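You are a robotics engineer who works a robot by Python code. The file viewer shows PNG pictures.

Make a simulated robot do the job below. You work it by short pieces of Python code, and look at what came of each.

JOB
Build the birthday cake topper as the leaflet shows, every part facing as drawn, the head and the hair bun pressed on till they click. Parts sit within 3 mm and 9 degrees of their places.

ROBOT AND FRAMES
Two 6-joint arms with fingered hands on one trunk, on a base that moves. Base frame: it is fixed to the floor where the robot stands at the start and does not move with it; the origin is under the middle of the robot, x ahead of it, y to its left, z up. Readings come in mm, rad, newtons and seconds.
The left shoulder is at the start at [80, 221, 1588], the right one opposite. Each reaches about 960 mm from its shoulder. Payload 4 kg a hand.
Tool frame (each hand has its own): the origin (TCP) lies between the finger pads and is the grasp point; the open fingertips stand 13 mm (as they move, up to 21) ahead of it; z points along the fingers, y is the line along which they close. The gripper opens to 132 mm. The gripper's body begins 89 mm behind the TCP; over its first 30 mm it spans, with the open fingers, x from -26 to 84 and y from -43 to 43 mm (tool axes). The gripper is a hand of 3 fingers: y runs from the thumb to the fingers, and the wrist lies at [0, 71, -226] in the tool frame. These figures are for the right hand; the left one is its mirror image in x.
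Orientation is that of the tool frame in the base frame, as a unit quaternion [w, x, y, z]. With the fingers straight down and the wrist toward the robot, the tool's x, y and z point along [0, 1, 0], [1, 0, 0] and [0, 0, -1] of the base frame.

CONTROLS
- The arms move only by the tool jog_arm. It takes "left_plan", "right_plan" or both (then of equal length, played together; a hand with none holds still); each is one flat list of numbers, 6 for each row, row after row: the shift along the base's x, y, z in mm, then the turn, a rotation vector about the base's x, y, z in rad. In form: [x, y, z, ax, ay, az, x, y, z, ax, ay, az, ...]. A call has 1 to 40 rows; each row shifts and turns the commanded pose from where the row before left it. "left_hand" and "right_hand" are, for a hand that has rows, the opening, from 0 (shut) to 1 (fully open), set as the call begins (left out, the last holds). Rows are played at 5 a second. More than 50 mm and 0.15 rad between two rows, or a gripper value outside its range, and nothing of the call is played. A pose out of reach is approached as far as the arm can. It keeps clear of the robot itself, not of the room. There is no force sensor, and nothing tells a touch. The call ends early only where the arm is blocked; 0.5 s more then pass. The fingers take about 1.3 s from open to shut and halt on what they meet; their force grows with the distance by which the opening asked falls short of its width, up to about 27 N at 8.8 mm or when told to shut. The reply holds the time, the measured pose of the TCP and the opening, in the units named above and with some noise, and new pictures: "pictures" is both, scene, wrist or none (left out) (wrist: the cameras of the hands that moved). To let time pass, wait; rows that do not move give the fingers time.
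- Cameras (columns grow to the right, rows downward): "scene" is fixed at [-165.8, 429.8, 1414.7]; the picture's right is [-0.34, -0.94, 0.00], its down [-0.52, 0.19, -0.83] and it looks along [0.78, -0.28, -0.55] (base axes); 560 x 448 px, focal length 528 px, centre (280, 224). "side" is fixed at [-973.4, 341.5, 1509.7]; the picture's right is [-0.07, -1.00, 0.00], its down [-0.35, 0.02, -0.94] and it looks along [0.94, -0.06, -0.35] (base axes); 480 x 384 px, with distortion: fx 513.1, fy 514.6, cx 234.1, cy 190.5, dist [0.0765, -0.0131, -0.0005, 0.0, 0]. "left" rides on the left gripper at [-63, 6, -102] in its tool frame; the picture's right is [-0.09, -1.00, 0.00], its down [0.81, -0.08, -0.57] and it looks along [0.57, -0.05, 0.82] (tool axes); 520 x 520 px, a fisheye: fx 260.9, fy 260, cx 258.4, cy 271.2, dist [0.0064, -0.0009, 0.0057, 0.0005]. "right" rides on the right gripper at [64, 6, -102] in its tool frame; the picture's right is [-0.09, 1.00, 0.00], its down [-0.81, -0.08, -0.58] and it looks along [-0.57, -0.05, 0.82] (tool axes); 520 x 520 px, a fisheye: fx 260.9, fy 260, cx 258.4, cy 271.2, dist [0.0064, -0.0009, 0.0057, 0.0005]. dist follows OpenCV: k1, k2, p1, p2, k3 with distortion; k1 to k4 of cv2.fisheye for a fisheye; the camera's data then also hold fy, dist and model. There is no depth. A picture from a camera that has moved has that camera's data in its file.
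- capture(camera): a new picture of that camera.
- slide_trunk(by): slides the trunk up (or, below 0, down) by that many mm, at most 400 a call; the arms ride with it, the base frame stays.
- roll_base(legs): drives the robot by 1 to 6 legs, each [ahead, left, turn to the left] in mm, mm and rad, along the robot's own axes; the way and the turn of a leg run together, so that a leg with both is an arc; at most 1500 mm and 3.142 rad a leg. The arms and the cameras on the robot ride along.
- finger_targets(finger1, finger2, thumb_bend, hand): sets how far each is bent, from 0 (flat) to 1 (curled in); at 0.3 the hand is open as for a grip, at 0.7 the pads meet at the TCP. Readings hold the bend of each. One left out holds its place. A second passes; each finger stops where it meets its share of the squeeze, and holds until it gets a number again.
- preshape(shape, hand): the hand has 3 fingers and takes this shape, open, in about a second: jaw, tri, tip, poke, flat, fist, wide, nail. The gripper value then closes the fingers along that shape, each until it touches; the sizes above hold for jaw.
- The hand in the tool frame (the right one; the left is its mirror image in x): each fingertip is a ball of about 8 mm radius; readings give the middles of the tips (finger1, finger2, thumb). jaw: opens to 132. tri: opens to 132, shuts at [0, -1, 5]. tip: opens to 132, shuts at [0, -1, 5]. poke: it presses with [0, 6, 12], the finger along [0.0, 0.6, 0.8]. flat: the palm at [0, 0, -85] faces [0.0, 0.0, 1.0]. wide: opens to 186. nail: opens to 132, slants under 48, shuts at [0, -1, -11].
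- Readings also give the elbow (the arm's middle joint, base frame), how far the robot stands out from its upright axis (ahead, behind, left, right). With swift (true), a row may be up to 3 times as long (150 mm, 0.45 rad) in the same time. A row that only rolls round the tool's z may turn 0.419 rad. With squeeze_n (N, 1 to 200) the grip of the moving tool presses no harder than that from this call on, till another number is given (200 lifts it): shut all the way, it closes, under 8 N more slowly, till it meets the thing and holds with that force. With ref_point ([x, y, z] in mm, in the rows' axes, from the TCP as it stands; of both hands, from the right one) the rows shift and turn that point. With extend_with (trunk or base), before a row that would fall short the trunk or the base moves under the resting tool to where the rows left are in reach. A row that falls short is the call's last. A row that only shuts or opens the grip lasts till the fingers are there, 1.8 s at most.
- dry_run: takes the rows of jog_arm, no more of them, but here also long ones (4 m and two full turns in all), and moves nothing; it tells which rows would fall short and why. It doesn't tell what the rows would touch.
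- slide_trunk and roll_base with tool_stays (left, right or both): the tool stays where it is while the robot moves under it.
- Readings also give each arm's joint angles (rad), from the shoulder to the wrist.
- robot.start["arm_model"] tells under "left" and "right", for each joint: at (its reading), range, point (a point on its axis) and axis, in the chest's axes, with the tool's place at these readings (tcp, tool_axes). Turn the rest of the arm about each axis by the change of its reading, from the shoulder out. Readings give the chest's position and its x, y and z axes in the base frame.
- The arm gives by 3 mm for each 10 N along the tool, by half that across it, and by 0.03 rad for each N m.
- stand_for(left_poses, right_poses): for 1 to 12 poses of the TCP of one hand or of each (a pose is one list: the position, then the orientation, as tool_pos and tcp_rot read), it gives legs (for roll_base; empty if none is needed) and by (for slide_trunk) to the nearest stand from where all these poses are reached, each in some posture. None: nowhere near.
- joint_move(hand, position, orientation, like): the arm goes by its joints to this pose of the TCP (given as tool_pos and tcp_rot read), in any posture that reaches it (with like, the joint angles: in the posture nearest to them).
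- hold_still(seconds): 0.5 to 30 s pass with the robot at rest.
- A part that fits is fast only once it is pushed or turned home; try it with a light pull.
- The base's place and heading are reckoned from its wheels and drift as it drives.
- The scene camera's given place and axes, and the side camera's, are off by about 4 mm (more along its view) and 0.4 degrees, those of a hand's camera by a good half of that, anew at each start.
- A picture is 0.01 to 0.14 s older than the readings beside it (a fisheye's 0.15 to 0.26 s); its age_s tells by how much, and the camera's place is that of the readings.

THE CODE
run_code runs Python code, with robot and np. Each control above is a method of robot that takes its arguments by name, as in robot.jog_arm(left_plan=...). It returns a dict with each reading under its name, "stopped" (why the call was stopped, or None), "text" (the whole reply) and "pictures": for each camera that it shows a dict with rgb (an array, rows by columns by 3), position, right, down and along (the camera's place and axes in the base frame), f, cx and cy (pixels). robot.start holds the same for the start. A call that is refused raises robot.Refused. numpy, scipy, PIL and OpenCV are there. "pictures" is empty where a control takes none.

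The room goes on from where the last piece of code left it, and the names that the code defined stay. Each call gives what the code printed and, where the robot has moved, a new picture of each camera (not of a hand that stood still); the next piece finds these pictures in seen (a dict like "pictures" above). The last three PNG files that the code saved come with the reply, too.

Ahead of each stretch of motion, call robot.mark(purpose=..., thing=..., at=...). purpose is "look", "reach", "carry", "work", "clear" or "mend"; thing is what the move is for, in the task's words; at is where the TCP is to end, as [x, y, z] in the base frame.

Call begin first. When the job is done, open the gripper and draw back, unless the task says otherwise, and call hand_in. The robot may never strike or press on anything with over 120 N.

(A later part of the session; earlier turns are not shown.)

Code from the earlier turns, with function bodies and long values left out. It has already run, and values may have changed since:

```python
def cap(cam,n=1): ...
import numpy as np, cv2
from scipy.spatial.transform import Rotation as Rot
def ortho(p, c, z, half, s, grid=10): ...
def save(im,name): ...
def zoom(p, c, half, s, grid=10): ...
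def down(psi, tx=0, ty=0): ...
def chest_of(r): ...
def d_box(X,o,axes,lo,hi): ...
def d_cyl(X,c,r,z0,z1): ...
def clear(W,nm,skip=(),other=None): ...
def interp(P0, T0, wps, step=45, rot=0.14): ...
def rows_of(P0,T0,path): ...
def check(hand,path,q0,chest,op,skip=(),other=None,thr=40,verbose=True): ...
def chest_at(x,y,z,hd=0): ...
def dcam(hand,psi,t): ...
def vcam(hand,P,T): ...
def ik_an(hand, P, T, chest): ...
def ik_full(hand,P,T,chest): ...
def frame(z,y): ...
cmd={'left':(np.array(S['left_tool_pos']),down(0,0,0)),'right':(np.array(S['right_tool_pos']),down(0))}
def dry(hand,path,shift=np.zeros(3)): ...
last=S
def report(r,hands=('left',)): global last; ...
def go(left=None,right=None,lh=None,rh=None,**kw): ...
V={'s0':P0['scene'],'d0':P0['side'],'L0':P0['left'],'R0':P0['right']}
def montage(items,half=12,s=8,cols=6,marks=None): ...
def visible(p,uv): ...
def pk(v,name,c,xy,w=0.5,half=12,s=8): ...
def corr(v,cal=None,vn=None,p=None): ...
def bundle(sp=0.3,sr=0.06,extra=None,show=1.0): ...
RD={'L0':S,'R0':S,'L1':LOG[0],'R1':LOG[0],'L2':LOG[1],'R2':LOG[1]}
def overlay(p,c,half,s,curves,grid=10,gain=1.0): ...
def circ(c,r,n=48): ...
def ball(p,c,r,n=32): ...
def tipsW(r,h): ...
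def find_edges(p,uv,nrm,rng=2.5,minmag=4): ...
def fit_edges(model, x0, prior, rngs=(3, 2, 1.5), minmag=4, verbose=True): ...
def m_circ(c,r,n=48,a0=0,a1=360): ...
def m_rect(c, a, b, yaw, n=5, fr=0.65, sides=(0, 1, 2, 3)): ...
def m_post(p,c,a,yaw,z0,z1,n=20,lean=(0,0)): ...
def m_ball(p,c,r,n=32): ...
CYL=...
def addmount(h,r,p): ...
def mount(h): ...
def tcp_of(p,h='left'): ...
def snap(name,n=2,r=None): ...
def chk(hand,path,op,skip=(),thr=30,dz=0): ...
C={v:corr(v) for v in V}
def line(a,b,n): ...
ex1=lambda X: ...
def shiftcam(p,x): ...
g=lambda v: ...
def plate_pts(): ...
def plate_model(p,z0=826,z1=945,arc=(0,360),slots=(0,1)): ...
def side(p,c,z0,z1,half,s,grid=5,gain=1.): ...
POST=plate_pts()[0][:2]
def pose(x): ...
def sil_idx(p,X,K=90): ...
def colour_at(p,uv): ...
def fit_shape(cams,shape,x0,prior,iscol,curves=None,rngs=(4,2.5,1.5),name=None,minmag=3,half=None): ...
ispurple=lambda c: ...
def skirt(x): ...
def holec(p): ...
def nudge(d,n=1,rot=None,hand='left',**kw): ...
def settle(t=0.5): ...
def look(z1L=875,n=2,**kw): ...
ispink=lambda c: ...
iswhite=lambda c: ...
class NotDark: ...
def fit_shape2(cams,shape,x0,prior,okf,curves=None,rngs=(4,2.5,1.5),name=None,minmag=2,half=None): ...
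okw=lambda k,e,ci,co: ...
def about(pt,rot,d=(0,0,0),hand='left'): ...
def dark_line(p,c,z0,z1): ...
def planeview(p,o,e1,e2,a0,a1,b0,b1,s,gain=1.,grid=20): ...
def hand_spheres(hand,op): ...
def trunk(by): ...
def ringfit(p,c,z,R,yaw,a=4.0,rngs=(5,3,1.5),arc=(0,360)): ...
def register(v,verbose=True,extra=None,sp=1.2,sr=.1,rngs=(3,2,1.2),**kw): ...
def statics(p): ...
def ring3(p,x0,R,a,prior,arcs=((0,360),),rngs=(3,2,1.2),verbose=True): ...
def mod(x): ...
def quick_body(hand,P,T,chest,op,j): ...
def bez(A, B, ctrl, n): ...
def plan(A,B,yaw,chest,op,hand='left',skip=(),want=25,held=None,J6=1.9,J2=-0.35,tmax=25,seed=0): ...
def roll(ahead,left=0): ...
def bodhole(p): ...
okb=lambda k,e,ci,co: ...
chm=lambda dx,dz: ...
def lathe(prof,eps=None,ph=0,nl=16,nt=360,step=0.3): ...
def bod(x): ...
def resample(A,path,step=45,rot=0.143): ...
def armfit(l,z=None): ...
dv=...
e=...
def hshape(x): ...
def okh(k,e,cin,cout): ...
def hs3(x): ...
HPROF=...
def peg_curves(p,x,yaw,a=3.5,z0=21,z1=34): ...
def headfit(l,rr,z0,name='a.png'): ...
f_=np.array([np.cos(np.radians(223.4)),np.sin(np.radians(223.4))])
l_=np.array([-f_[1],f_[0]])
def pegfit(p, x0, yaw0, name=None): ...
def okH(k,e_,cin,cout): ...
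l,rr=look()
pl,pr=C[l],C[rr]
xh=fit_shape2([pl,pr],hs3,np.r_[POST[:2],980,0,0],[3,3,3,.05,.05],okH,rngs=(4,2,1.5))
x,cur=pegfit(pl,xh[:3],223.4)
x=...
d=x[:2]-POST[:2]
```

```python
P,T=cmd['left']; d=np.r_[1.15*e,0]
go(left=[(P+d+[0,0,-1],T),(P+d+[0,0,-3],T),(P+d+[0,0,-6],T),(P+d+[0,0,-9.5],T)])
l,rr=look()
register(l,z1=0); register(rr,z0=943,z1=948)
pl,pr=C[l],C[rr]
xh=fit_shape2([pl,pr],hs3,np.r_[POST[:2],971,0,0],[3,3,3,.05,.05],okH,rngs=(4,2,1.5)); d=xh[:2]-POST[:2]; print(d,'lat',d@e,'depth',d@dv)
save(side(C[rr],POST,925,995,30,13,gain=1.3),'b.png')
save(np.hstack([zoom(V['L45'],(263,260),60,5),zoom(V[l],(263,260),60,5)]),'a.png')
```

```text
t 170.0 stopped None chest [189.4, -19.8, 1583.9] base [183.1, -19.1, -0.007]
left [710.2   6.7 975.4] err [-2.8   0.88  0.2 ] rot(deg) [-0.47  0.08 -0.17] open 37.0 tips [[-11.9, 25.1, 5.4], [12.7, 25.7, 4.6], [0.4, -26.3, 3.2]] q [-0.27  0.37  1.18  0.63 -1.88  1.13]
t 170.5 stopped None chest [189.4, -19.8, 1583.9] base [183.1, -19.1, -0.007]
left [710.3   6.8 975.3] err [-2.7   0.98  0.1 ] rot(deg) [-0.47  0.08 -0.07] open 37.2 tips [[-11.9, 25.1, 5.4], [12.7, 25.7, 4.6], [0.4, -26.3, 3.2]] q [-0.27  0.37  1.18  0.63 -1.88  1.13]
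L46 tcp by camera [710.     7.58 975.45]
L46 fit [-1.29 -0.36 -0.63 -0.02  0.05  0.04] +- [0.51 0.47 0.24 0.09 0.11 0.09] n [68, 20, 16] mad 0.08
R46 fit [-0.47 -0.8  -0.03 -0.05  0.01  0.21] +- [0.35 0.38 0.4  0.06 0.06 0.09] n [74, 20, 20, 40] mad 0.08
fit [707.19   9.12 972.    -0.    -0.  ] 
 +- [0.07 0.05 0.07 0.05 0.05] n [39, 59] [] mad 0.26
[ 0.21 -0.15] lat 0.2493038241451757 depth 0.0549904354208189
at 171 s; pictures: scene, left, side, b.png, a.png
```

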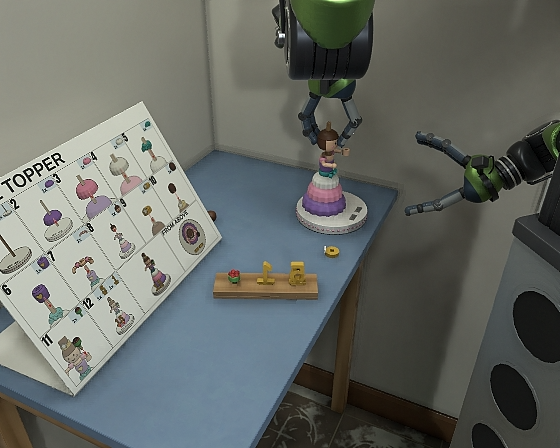

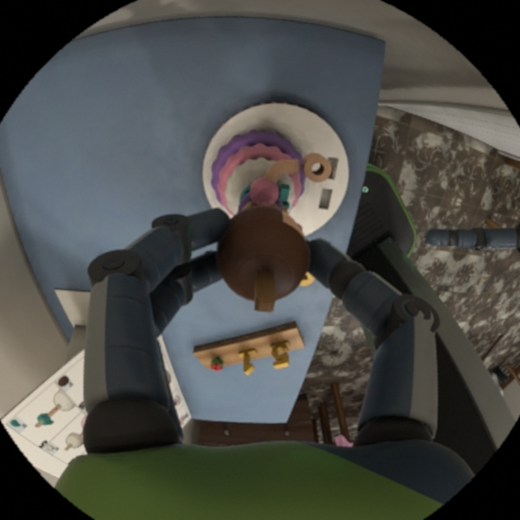

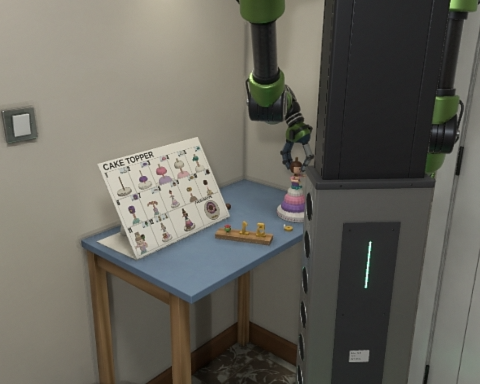

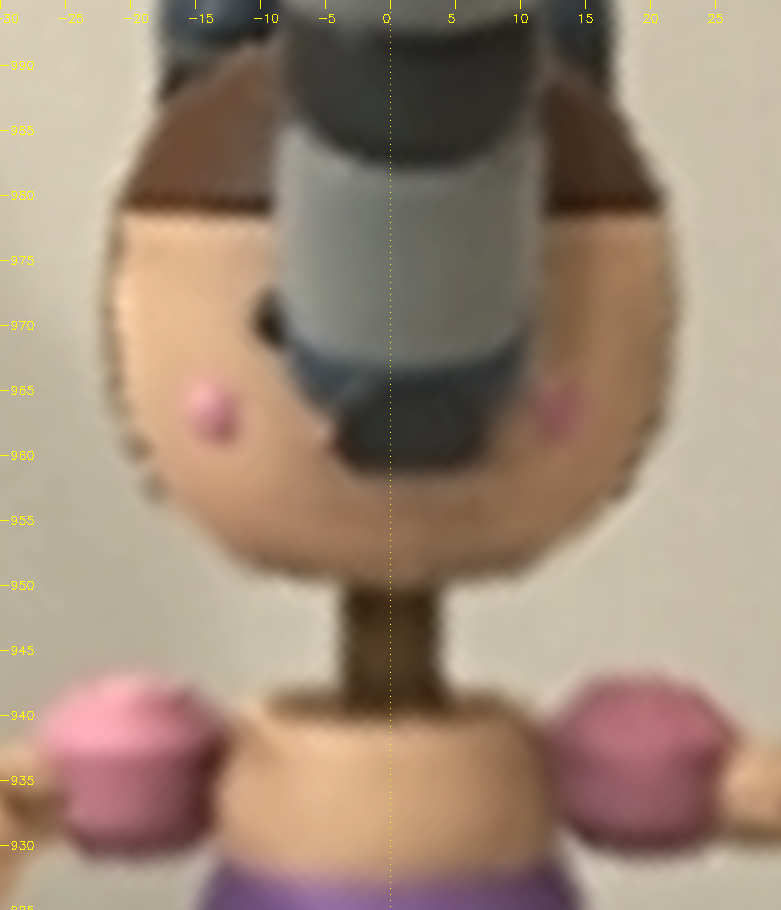

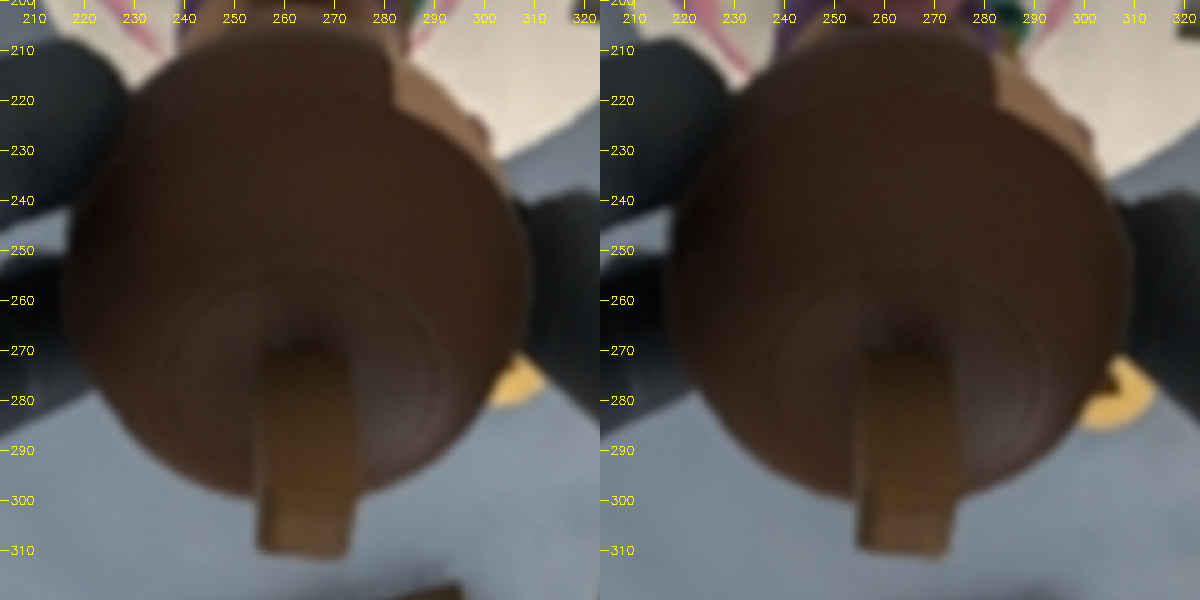

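```python
robot.mark(purpose='work',thing='head',at=[710,7,965])
P,T=cmd['left']; PH=P.copy()
go(left=[(P+[0,0,-z],T) for z in (4,7.5,10,12.5,14.7)],lh=0,squeeze_n=24)
l,rr=look()
register(l,z1=0); register(rr,z1=0)
pl,pr=C[l],C[rr]
xh=fit_shape2([pl,pr],hs3,np.r_[POST[:2],963,0,0],[3,3,3,.05,.05],okH,rngs=(4,2,1.5)); d=xh[:2]-POST[:2]; print(d,'lat',d@e,'depth',d@dv)
save(side(C[rr],POST,920,990,30,13,gain=1.3),'b.png')
save(np.hstack([zoom(V['L46'],(263,260),60,5),zoom(V[l],(263,260),60,5)]),'a.png'); print(last['text'][:600])
```

```text
t 171.9 stopped None chest [187.8, -21.5, 1584.8] base [183.2, -19.1, -0.007]
left [709.2   7.3 963.4] err [-3.8   1.48  2.9 ] rot(deg) [-0.51 -0.03 -0.07] open 36.9 tips [[-11.9, 25.1, 5.4], [12.5, 25.3, 3.7], [0.4, -26.3, 3.2]] q [-0.27  0.38  1.13  0.62 -1.85  1.1 ]
t 172.4 stopped None chest [187.5, -21.4, 1584.7] base [183.1, -19.1, -0.007]
left [709.3   7.3 963.3] err [-3.7   1.48  2.8 ] rot(deg) [-0.51 -0.03 -0.07] open 36.9 tips [[-11.9, 25.1, 5.4], [12.5, 25.3, 3.7], [0.4, -26.3, 3.2]] q [-0.27  0.38  1.13  0.62 -1.85  1.1 ]
L47 tcp by camera [711.43   8.88 963.7 ]
L47 fit [-2.07 -1.36 -0.25 -0.03  0.06  0.15] +- [0.51 0.51 0.24 0.1  0.11 0.11] n [68, 20, 15] mad 0.09
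R47 fit [-0.01 -1.01  0.38  0.07  0.    0.25] +- [0.36 0.38 0.42 0.08 0.07 0.11] n [74, 20, 20] mad 0.10
fit [707.45   9.26 961.48  -0.    -0.  ] 
 +- [0.1  0.06 0.11 0.05 0.05] n [36, 41] [] mad 0.37
[ 0.48 -0.  ] lat 0.32188804943239474 depth 0.35068722295755306
clock: 172.4
left_tool_pos: [709.3, 7.3, 963.3]
left_tcp_rot: [0.002, 0.396, 0.918, -0.004]
left_opening: 36.9
left_shape: jaw
left_bend: [0.6, 0.6, 0.59]
left_fingertips: [[-11.9, 25.1, 5.4], [12.5, 25.3, 3.7], [0.4, -26.3, 3.2]]
left_joint angles: [-0.272, 0.377, 0.0, 1.126, 0.621, -1.848, 1.1]
left_elbow: [436.0, 151.2, 1249.3]
right_tool_pos: [601.4, -135.5, 925.2]
right_tcp_rot: [-0.005, 0.512, 0.546, 0.663]
right_opening: 132.0
right_shape: jaw
right_bend: [0.3, 0.3, 0.3]
right_fingertips: [[12.6, 73.9, 4.8], [-11.4, 74.4, 5.3], [-0.1, -74.9, 3.6]]
right_joint angles: [0.365, -0.199, 0.0
at 172 s; pictures: scene, left, side, b.png, a.png
```

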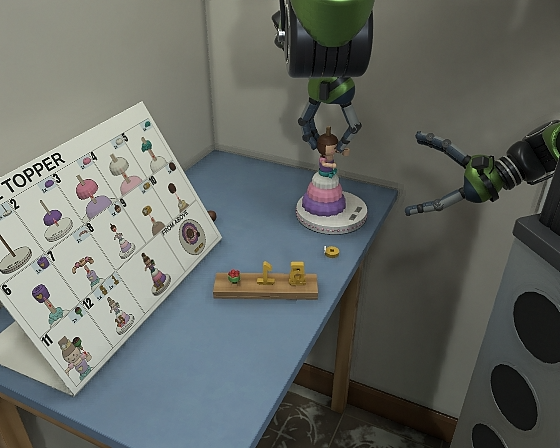

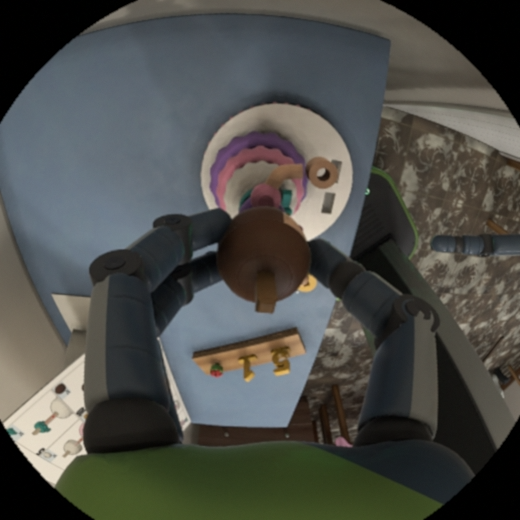

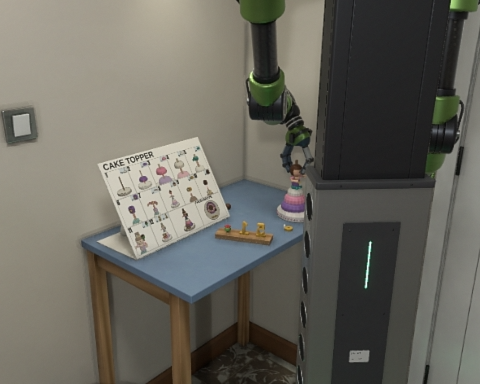

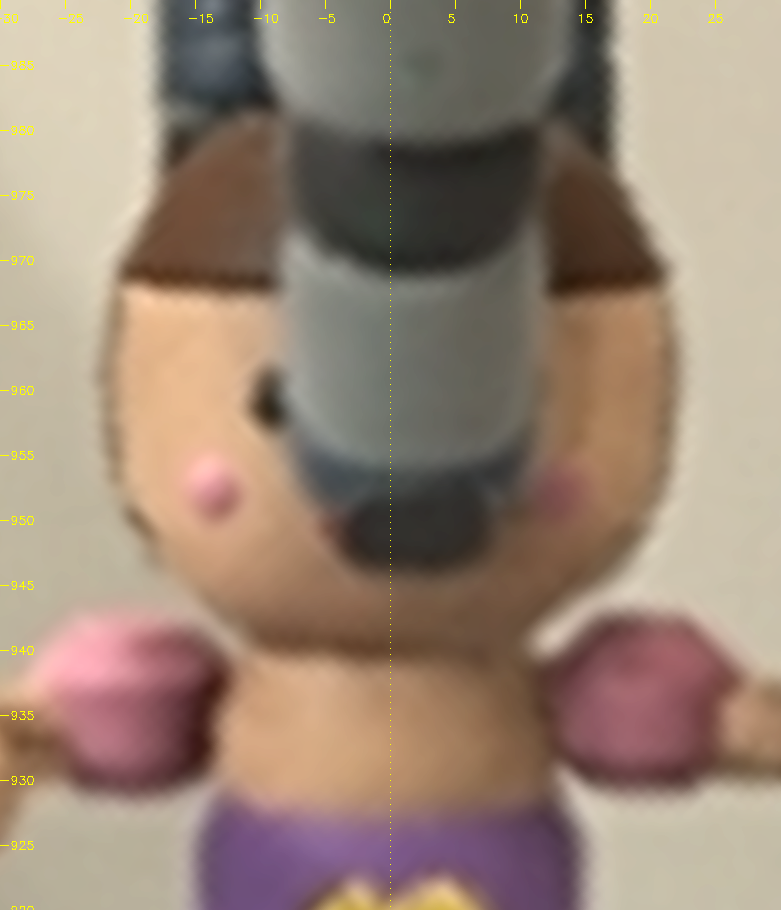

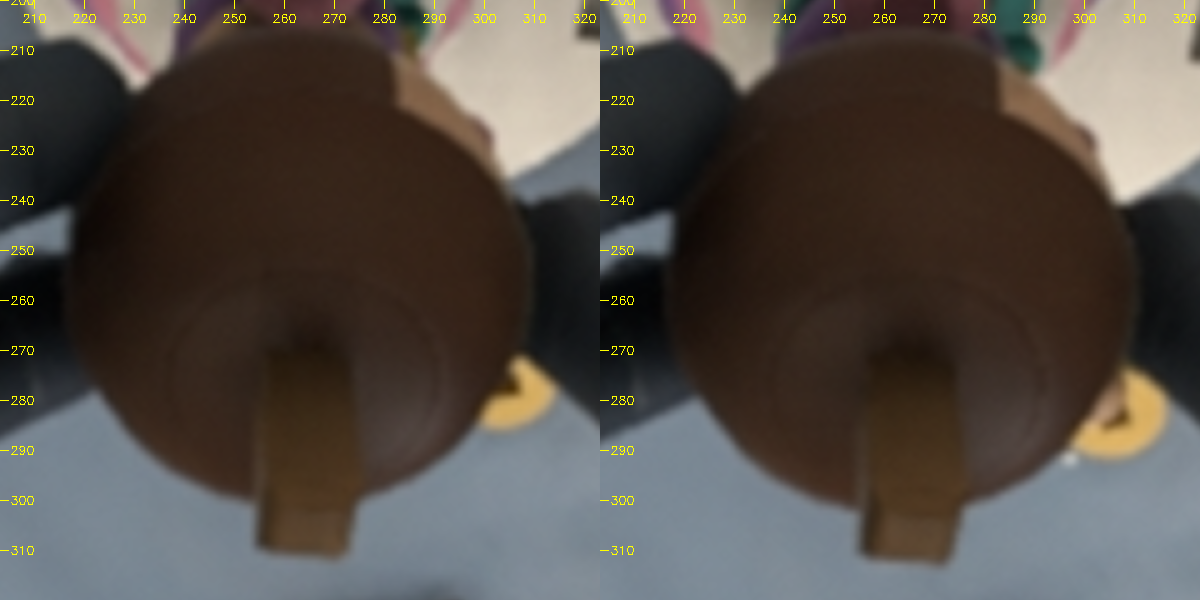

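```python
P,T=cmd['left']
go(left=[(P+[0,0,-2],T),(P+[0,0,-4],T),(P+[0,0,-4],T)])
V['Rp']=cap('right',2); V['Lp']=cap('left',2); RD['Rp']=RD['Lp']=last
register('Rp',z1=0); register('Lp',z1=0)
xh2=fit_shape2([C['Lp'],C['Rp']],hs3,np.r_[POST[:2],961,0,0],[3,3,3,.05,.05],okH,rngs=(4,2,1.5))
save(np.hstack([side(C[rr],POST,920,990,30,10,gain=1.3),side(C['Rp'],POST,920,990,30,10,gain=1.3)]),'b.png')
```

```text
t 173.1 stopped None chest [186.1, -22.1, 1585.5] base [183.2, -19.1, -0.007]
left [710.    6.6 964. ] err [-3.    0.78  7.5 ] rot(deg) [-0.6  -0.24 -0.07] open 37.0 tips [[-12.2, 24.3, 4.9], [12.5, 25.3, 3.7], [0.4, -26.3, 3.2]] q [-0.27  0.38  1.12  0.62 -1.84  1.1 ]
Rp fit [ 0.36 -0.8   0.41  0.05  0.03  0.21] +- [0.35 0.37 0.41 0.07 0.07 0.1 ] n [75, 20, 20] mad 0.07
Lp fit [-1.72 -0.29 -0.98 -0.02  0.04  0.11] +- [0.47 0.46 0.23 0.09 0.1  0.1 ] n [68, 20, 15] mad 0.10
fit [707.18   9.07 961.64  -0.    -0.  ] 
 +- [0.1  0.06 0.11 0.05 0.05] n [36, 38] [] mad 0.36
at 173 s; pictures: scene, side, b.png
```

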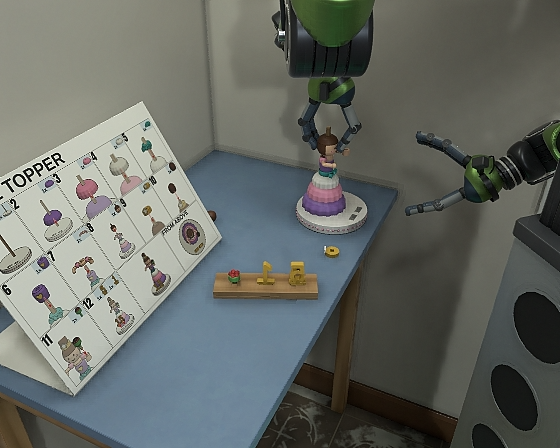

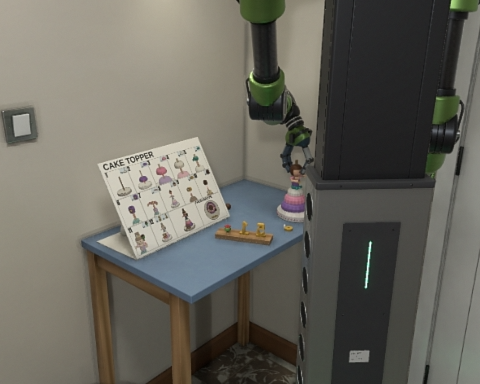

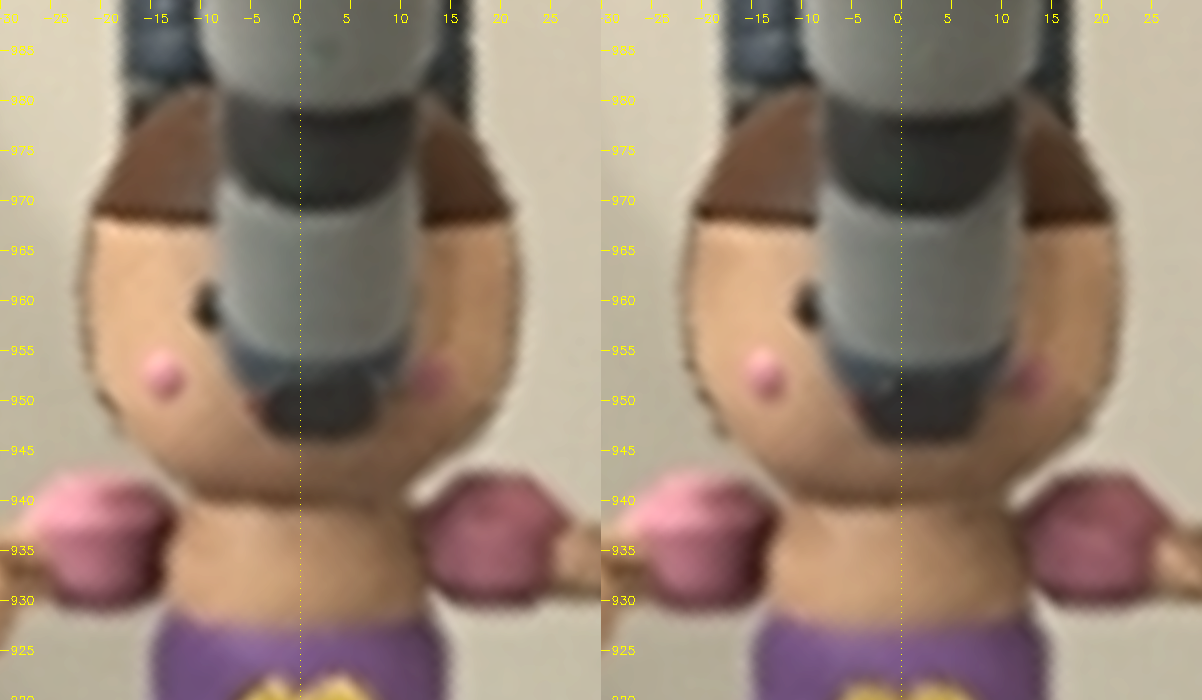

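```python
P,T=cmd['left']
go(left=[(P+[0,0,4],T),(P+[0,0,8],T)])
go(left=[(P+[0,0,8],T),(P+[0,0,9.5],T),(P+[0,0,11],T),(P+[0,0,12.8],T)],lh=0,squeeze_n=2)
l,rr=look()
register(l,z1=0); register(rr,z1=0)
xh2=fit_shape2([C[l],C[rr]],hs3,np.r_[POST[:2],962,0,0],[3,3,3,.05,.05],okH,rngs=(4,2,1.5))
save(np.hstack([side(C['Rp'],POST,920,990,30,10,gain=1.3),side(C[rr],POST,920,990,30,10,gain=1.3)]),'b.png')
save(np.hstack([zoom(V['R47'],(230,200),110,3),zoom(V[rr],(230,200),110,3)]),'a.png')
```

```text
t 173.8 stopped None chest [189.7, -21.2, 1583.4] base [183.2, -19.1, -0.007]
left [709.9   7.8 963.8] err [-3.1   1.98 -0.7 ] rot(deg) [-0.53  0.23 -0.17] open 37.2 tips [[-12.2, 24.3, 4.9], [12.5, 25.3, 3.7], [0.4, -26.3, 3.2]] q [-0.27  0.37  1.14  0.62 -1.85  1.1 ]
t 175.2 stopped None chest [190.6, -20.3, 1585.3] base [183.2, -19.1, -0.007]
left [708.7   8.  968. ] err [-4.3   2.18 -1.3 ] rot(deg) [-0.53  0.23 -0.17] open 35.9 tips [[-12.6, 27.3, 6.4], [12.4, 26.9, 4.8], [-0.6, -27.3, 3.9]] q [-0.27  0.36  1.16  0.62 -1.86  1.11]
t 175.7 stopped None chest [190.6, -20.2, 1585.3] base [183.2, -19.1, -0.007]
left [708.7   8.  968.1] err [-4.3   2.18 -1.2 ] rot(deg) [-0.53  0.23 -0.17] open 36.1 tips [[-12.6, 27.3, 6.4], [12.4, 26.9, 4.8], [-0.1, -27.0, 4.4]] q [-0.27  0.36  1.16  0.62 -1.87  1.11]
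L48 tcp by camera [709.82   8.34 967.11]
L48 fit [-1.3  -0.59  0.27 -0.02  0.09  0.04] +- [0.63 0.47 0.27 0.09 0.14 0.09] n [67, 20, 14] mad 0.09
R48 fit [-1.47 -0.13 -0.33 -0.07  0.09  0.01] +- [0.32 0.34 0.46 0.08 0.08 0.09] n [75, 20, 20] mad 0.08
fit [707.22   8.84 962.11   0.    -0.01] 
 +- [0.1  0.09 0.15 0.05 0.05] n [42, 33] [] mad 0.40
at 176 s; pictures: scene, left, side, b.png, a.png
```

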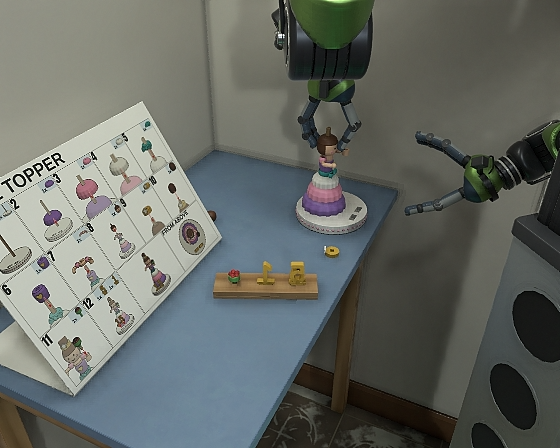

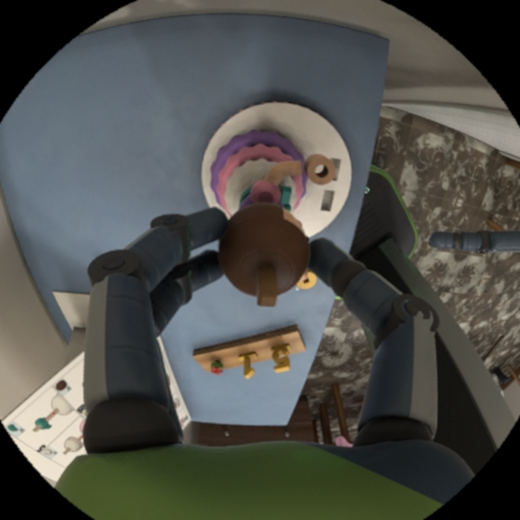

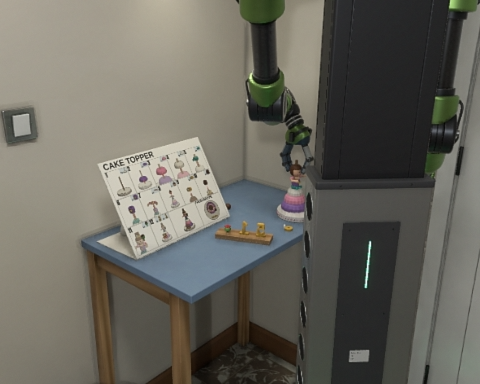

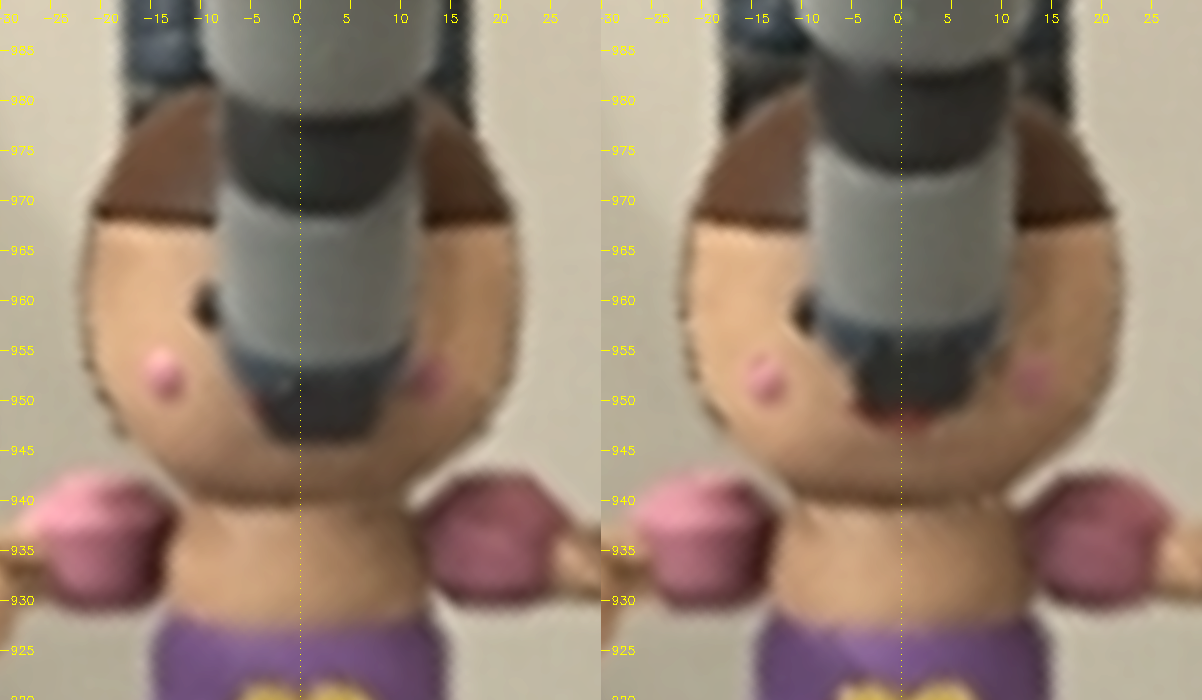

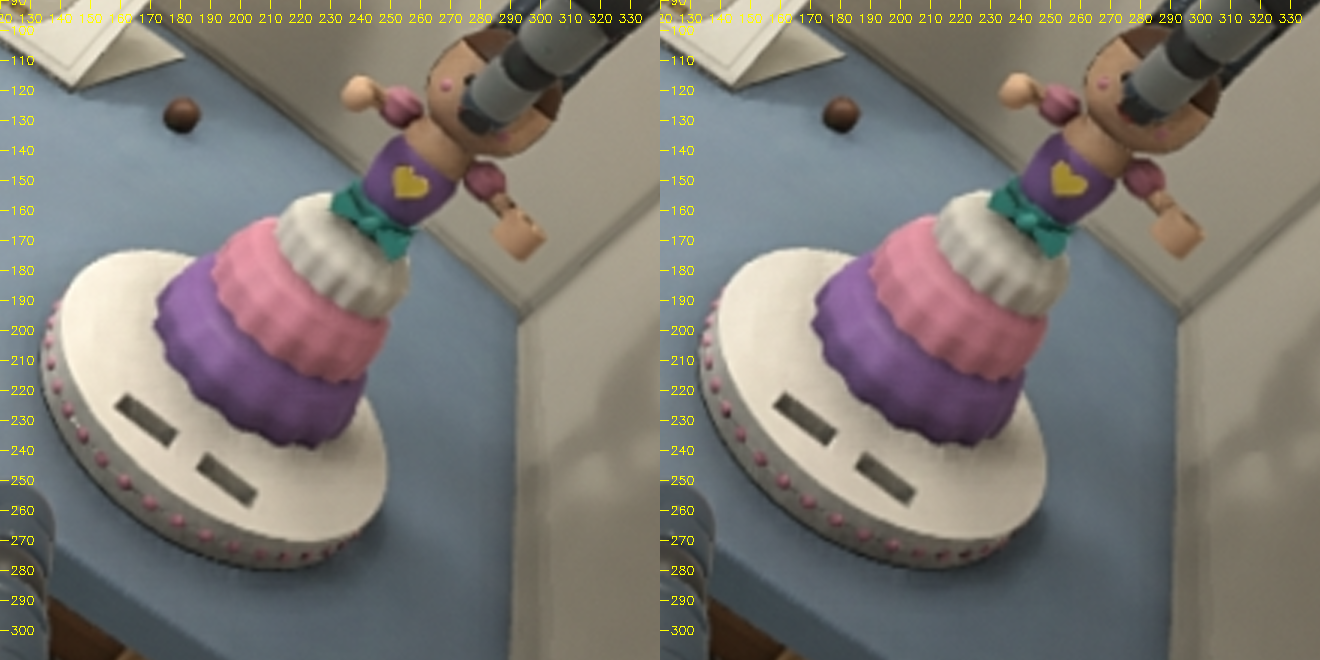

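```python
TI0=np.array([566.3,54.1])
ims=[ortho(C['L41'],TI0,807.2,22,14),ortho(C['L40'],TI0,807.2,22,14)]
save(np.hstack(ims),'a.png')
save(np.hstack([side(C[rr],TI0,790,830,22,14,gain=1.2),side(C['L41'],TI0,785,825,22,14,gain=1.2)]),'b.png')
for k in ['L41','L40','L39','L37']:
    x=ringfit(C[k],TI0,807.2,13,64,3.9,arc=(110,380))
for k in ['L41',rr]:
    d=C[k]['position']-np.r_[TI0,805]; print(k,np.degrees(np.arctan2(d[1],d[0])),np.degrees(np.arcsin(d[2]/np.linalg.norm(d))),np.linalg.norm(d))
```

```text
fit [566.    55.05  13.7   65.31   3.69] +- [0.03 0.04 0.03 1.46 0.04] n [48, 20] mad 0.05
fit [566.29  54.26  13.61  65.74   3.57] +- [0.05 0.06 0.05 2.37 0.06] n [48, 20] mad 0.05
fit [566.21  54.12  13.59  65.78   3.57] +- [0.05 0.06 0.05 2.53 0.07] n [48, 20] mad 0.03
fit [566.25  54.15  13.55  65.18   3.59] +- [0.06 0.06 0.05 2.62 0.07] n [48, 20] mad 0.04
L41 66.33091339416262 64.1579681719094 164.5927251948823
R48 -105.80825509660882 37.03491543497905 300.44180781819284
at 176 s; pictures: a.png, b.png
```

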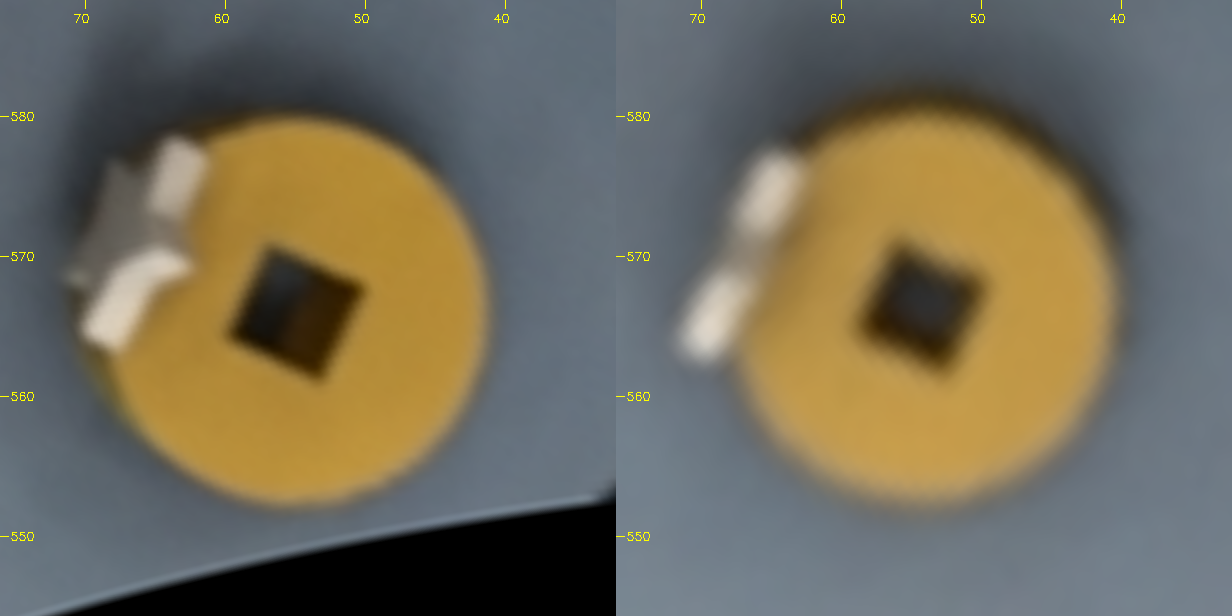

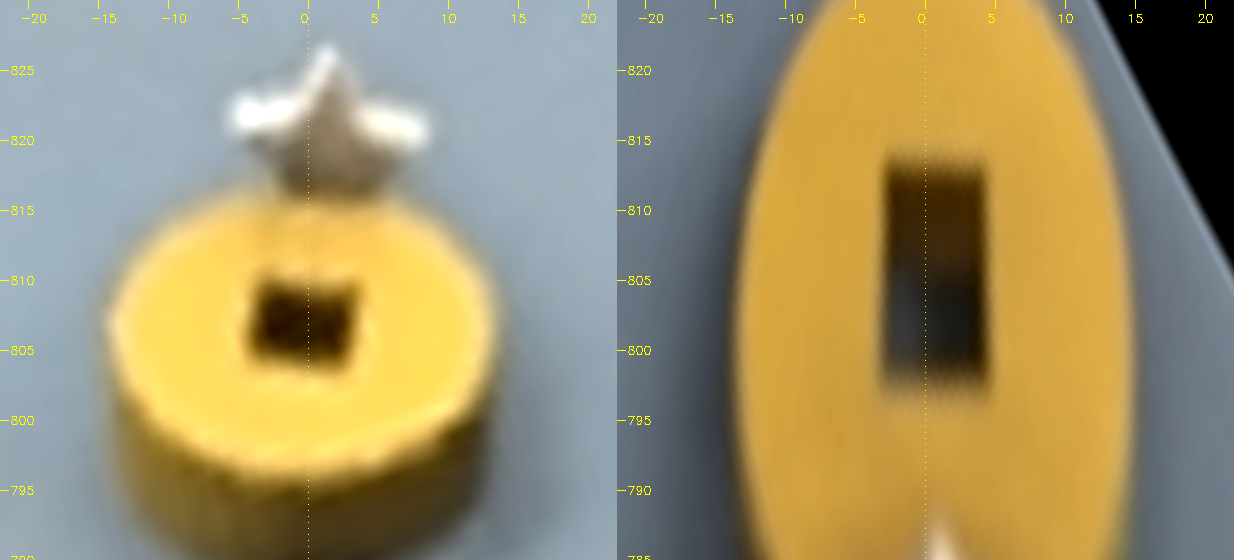

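```python
CYL['headP']=(tuple(POST[:2]),22,941,982); CYL['pegP']=(tuple(POST[:2]),5,982,998.3); CYL['tiara']=((566.3,54.1),14,797,817)
ch=chest_of(last)
P,T=cmd['left']
A1=(P+[0,0,22],T)
Tg=down(-24.6); TI_T=np.array([0,1.3,0])
Pg=np.r_[TI0,813.3]-Tg@TI_T
CO=np.array([5.0,-2.5,0.7])
for z in (0,25,60):
    print(ik_an('left',Pg+CO+[0,0,z],Tg,chm(0,0)))
print(ik_an('left',*A1,chm(0,0)))
Bh=(Pg+CO+[0,0,22],Tg)
A1=(P+[0,0,18],T)
path=plan(A1,Bh,-68,chm(0,0),58,J6=1.83,tmax=25,want=22,seed=1)
full=[A1]+path
chk('left',full+[(Pg+CO,Tg)],55,thr=25)
for P_,T_ in full[::2]+[full[-1]]:
    j,D=ik_an('left',P_,T_,chm(0,0)); print(P_.round(),'tilt %.0f'%np.degrees(np.arccos(-T_[2,2])),'psi %.0f'%np.degrees(np.arctan2(T_[1,1],T_[0,1])),round(j['J6'],2),round(D))
```

```text
({'J1': np.float64(-0.4454029388904086), 'J2': np.float64(0.3129743935230353), 'J4': np.float64(0.6964697683100796), 'J6': np.float64(1.7051551688843745)}, np.float64(677.8166067985378))
({'J1': np.float64(-0.4454360698463333), 'J2': np.float64(0.26616895020190234), 'J4': np.float64(0.8434405513831297), 'J6': np.float64(1.8053108831633085)}, np.float64(657.9690704577329))
({'J1': np.float64(-0.44548246884449216), 'J2': np.float64(0.2208103848381086), 'J4': np.float64(1.012322364032114), 'J6': np.float64(1.9288214425533865)}, np.float64(630.7982503391987))
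({'J1': np.float64(-0.2793650633550203), 'J2': np.float64(0.480286531011149), 'J4': np.float64(1.0035453010454538), 'J6': np.float64(1.8275872180595147)}, np.float64(632.3225313617065))
plan cost 551 ctrl [-22.  91.  24.   6. -18.   6. -26.  -6.  -9. -12.   3.  15.] rows 22 ends [[4.76, 1.82, 634.64], [17.56, 1.79, 660.33]]
left rows 24 ikerr 0.0 q_end [-0.45  0.21  0.91  0.02 -1.81  0.02] margin [1.42 1.06 0.87 2.23 0.09 1.85] maxstep 0.17
    ['table 2 tip@23', 'headP 3 tip@0', 'plate 11 tip@23', 'tiara 12 tip@23', 'pegP 20 tip@0', 'armsP 23 tip@2']
   dry: every row is in reach
[713.   6. 987.] tilt 0 psi 43 1.82 635
[687.  56. 985.] tilt 9 psi 41 1.83 579
[664.  88. 977.] tilt 14 psi 40 1.8 547
[643. 104. 966.] tilt 16 psi 37 1.78 534
[624. 109. 950.] tilt 16 psi 34 1.77 533
[608. 105. 933.] tilt 14 psi 30 1.77 542
[594.  94. 914.] tilt 12 psi 25 1.78 559
[583.  81. 895.] tilt 11 psi 19 1.79 580
[576.  67. 877.] tilt 10 psi 11 1.8 604
[571.  55. 860.] tilt 8 psi 1 1.81 627
[569.  49. 846.] tilt 6 psi -10 1.81 646
[570.  52. 836.] tilt 0 psi -25 1.79 660
[570.  52. 836.] tilt 0 psi -25 1.79 660
at 176 s; pictures: scene, side
```

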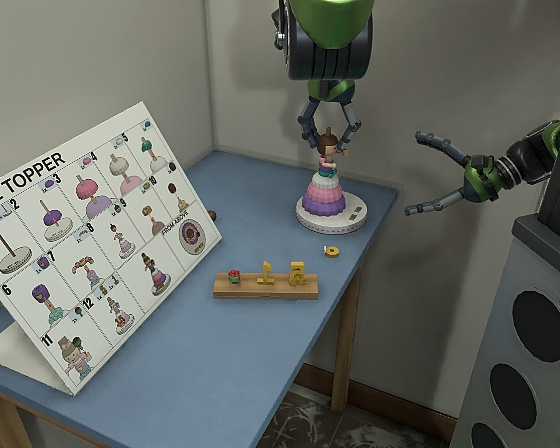

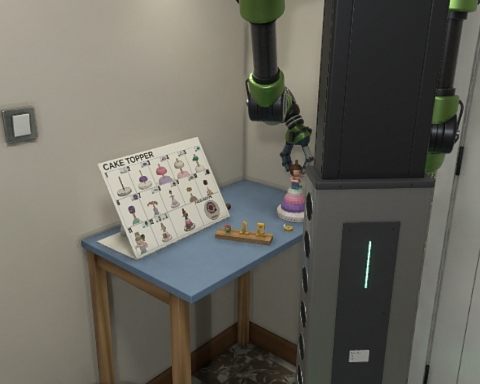

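```python
P,T=cmd['left']
robot.mark(purpose='clear',thing='head',at=[709,8,990])
go(left=[(P,T)],lh=0.47,squeeze_n=7)
robot.mark(purpose='reach',thing='tiara',at=[float(v) for v in Pg.round()])
pp=[(P+[0,0,12],T),(P+[-1,1,22],T)]+[(q[0]+[0,0,max(0,4-i)],q[1]) for i,q in enumerate(path)]
print(dry('left',pp))
go(left=pp)
l,rr=look()
register(rr,z1=0)
save(side(C[rr],POST,915,1005,55,8,gain=1.3),'a.png')
p=corr(l,vn={}); Pt,Tt=tcp_of(V[l])
x=ringfit(p,TI0+[2.5,-1],807.2,13.6,65.4,3.7,arc=(110,380))
x3,cur=ring3(p,[x[0],x[1],807.2,0,0,65.4],13.65,3.7,[3,3,3,.2,.2,10],arcs=((110,380),))
print('tool',(x3[:3]-Pt)@Tt,(np.r_[x[:2],807.2]-Pt)@Tt)
save(side(C[rr],TI0,785,860,55,8,gain=1.3),'b.png')
```

```text
t 176.9 stopped None chest [190.1, -20.1, 1585.3] base [183.2, -19.1, -0.007]
left [710.    7.9 969.3] err [-3.    2.08  0.  ] rot(deg) [-0.53  0.23 -0.17] open 61.5 tips [[-12.0, 39.6, 6.2], [11.3, 39.2, 5.4], [-0.6, -39.7, 4.3]] q [-0.27  0.36  1.16  0.62 -1.87  1.11]
every row is in reach
t 182.3 stopped None chest [188.5, -21.0, 1585.7] base [183.2, -19.1, -0.007]
left [565.2  53.3 835.7] err [-4.92  1.16 -0.3 ] rot(deg) [-0.15  0.45  0.1 ] open 61.8 tips [[-12.0, 39.6, 6.2], [11.3, 39.2, 5.4], [-0.6, -39.7, 4.3]] q [-0.44  0.16  1.04  0.02 -1.9   0.02]
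t 182.8 stopped None chest [188.5, -20.8, 1585.7] base [183.2, -19.1, -0.007]
left [565.3  53.5 835.9] err [-4.82  1.36 -0.1 ] rot(deg) [-0.15  0.45  0.1 ] open 61.8 tips [[-12.0, 39.6, 6.2], [11.3, 39.2, 5.4], [-0.6, -39.7, 4.3]] q [-0.44  0.16  1.04  0.02 -1.9   0.02]
L49 tcp by camera [565.97  53.8  835.72]
R49 fit [-1.66  0.05  0.21 -0.22  0.1   0.07] +- [0.33 0.35 0.51 0.09 0.09 0.09] n [75, 20, 20] mad 0.08
fit [568.7   52.72  13.62  65.92   3.67] +- [0.03 0.04 0.03 1.57 0.04] n [48, 20] mad 0.07
fit [568.75  52.85 806.9    0.    -0.02  66.  ] +- [0.05 0.14 0.33 0.2  0.2  1.37] n [33, 24] mad 0.06
tool [ 0.5   3.1  28.79] [ 0.35  3.12 28.5 ]
at 183 s; pictures: scene, left, side, a.png, b.png
```

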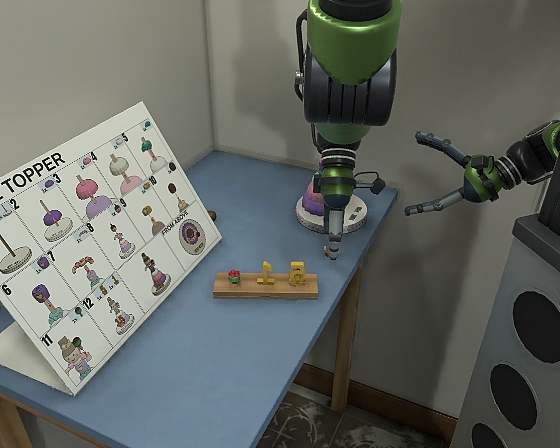

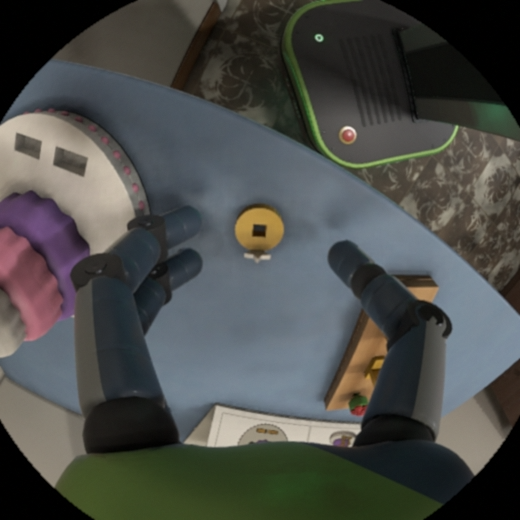

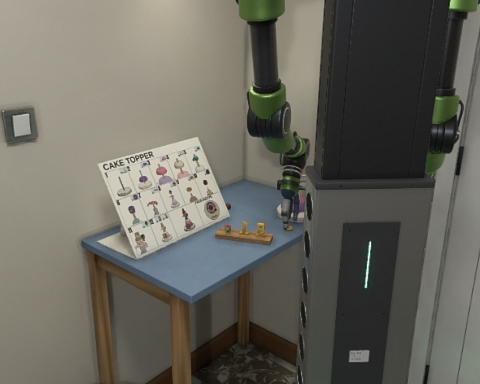

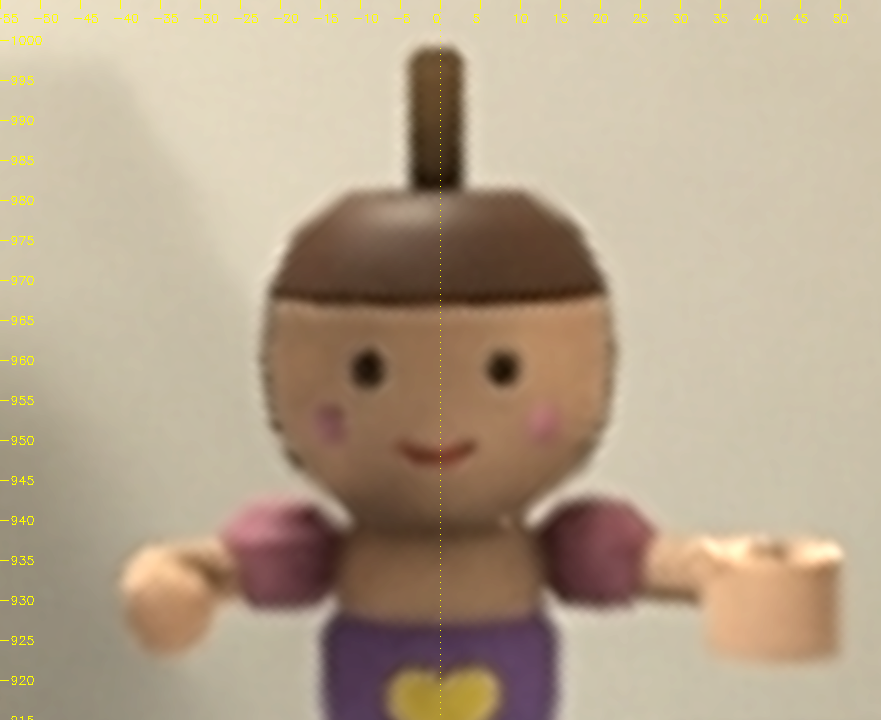

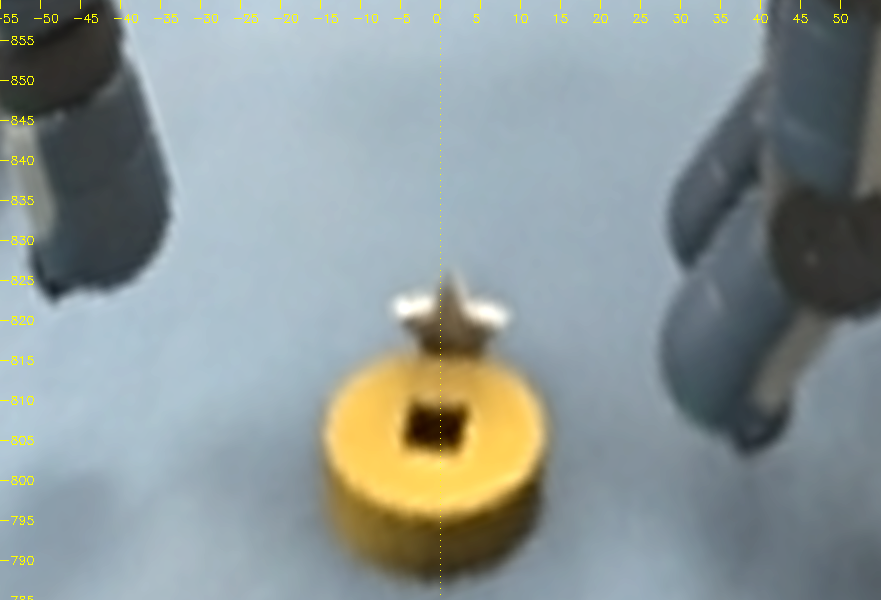

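```python
P,T=cmd['left']; d=T@np.array([0.45,1.8,0])
go(left=[(P+d*.6+[0,0,-10],T),(P+d+[0,0,-18],T),(P+d+[0,0,-22.6],T)],lh=0.27)
l,rr=look()
register(rr,z1=0)
p=corr(l,vn={}); Pt,Tt=tcp_of(V[l])
x3,cur=ring3(p,np.r_[Pt+Tt@[0,1.3,6],0,0,65.4],13.65,3.7,[3,3,3,.2,.2,10],arcs=((130,360),))
print('tool',(x3[:3]-Pt)@Tt)
save(side(C[rr],TI0,780,840,45,10,gain=1.3),'b.png')
save(zoom(V[l],(260,255),70,6),'a.png')
```

```text
t 184.0 stopped None chest [188.0, -20.8, 1585.8] base [183.2, -19.1, -0.007]
left [567.7  53.3 814.1] err [-4.24  1.5   0.7 ] rot(deg) [-0.28  0.23  0.2 ] open 35.4 tips [[-12.0, 25.5, 5.0], [11.5, 25.3, 5.2], [0.0, -24.6, 3.5]] q [-0.44  0.21  0.9   0.02 -1.81  0.02]
t 184.5 stopped None chest [188.0, -20.9, 1585.7] base [183.2, -19.1, -0.007]
left [567.9  53.2 814.6] err [-4.04  1.4   1.2 ] rot(deg) [-0.28  0.23  0.2 ] open 34.6 tips [[-12.0, 25.5, 5.0], [11.5, 25.3, 5.2], [-0.6, -27.0, 4.1]] q [-0.44  0.21  0.9   0.02 -1.81  0.02]
L50 tcp by camera [570.01  52.01 813.81]
R50 fit [-1.47 -0.18  0.42 -0.22  0.13  0.09] +- [0.34 0.36 0.52 0.09 0.09 0.09] n [76, 20, 20] mad 0.10
fit [569.6   52.49 806.59  -0.03  -0.01  66.26] +- [0.05 0.16 0.3  0.2  0.19 1.23] n [28, 24] mad 0.11
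tool [ 0.3  -0.54  7.22]
at 185 s; pictures: scene, left, side, b.png, a.png
```

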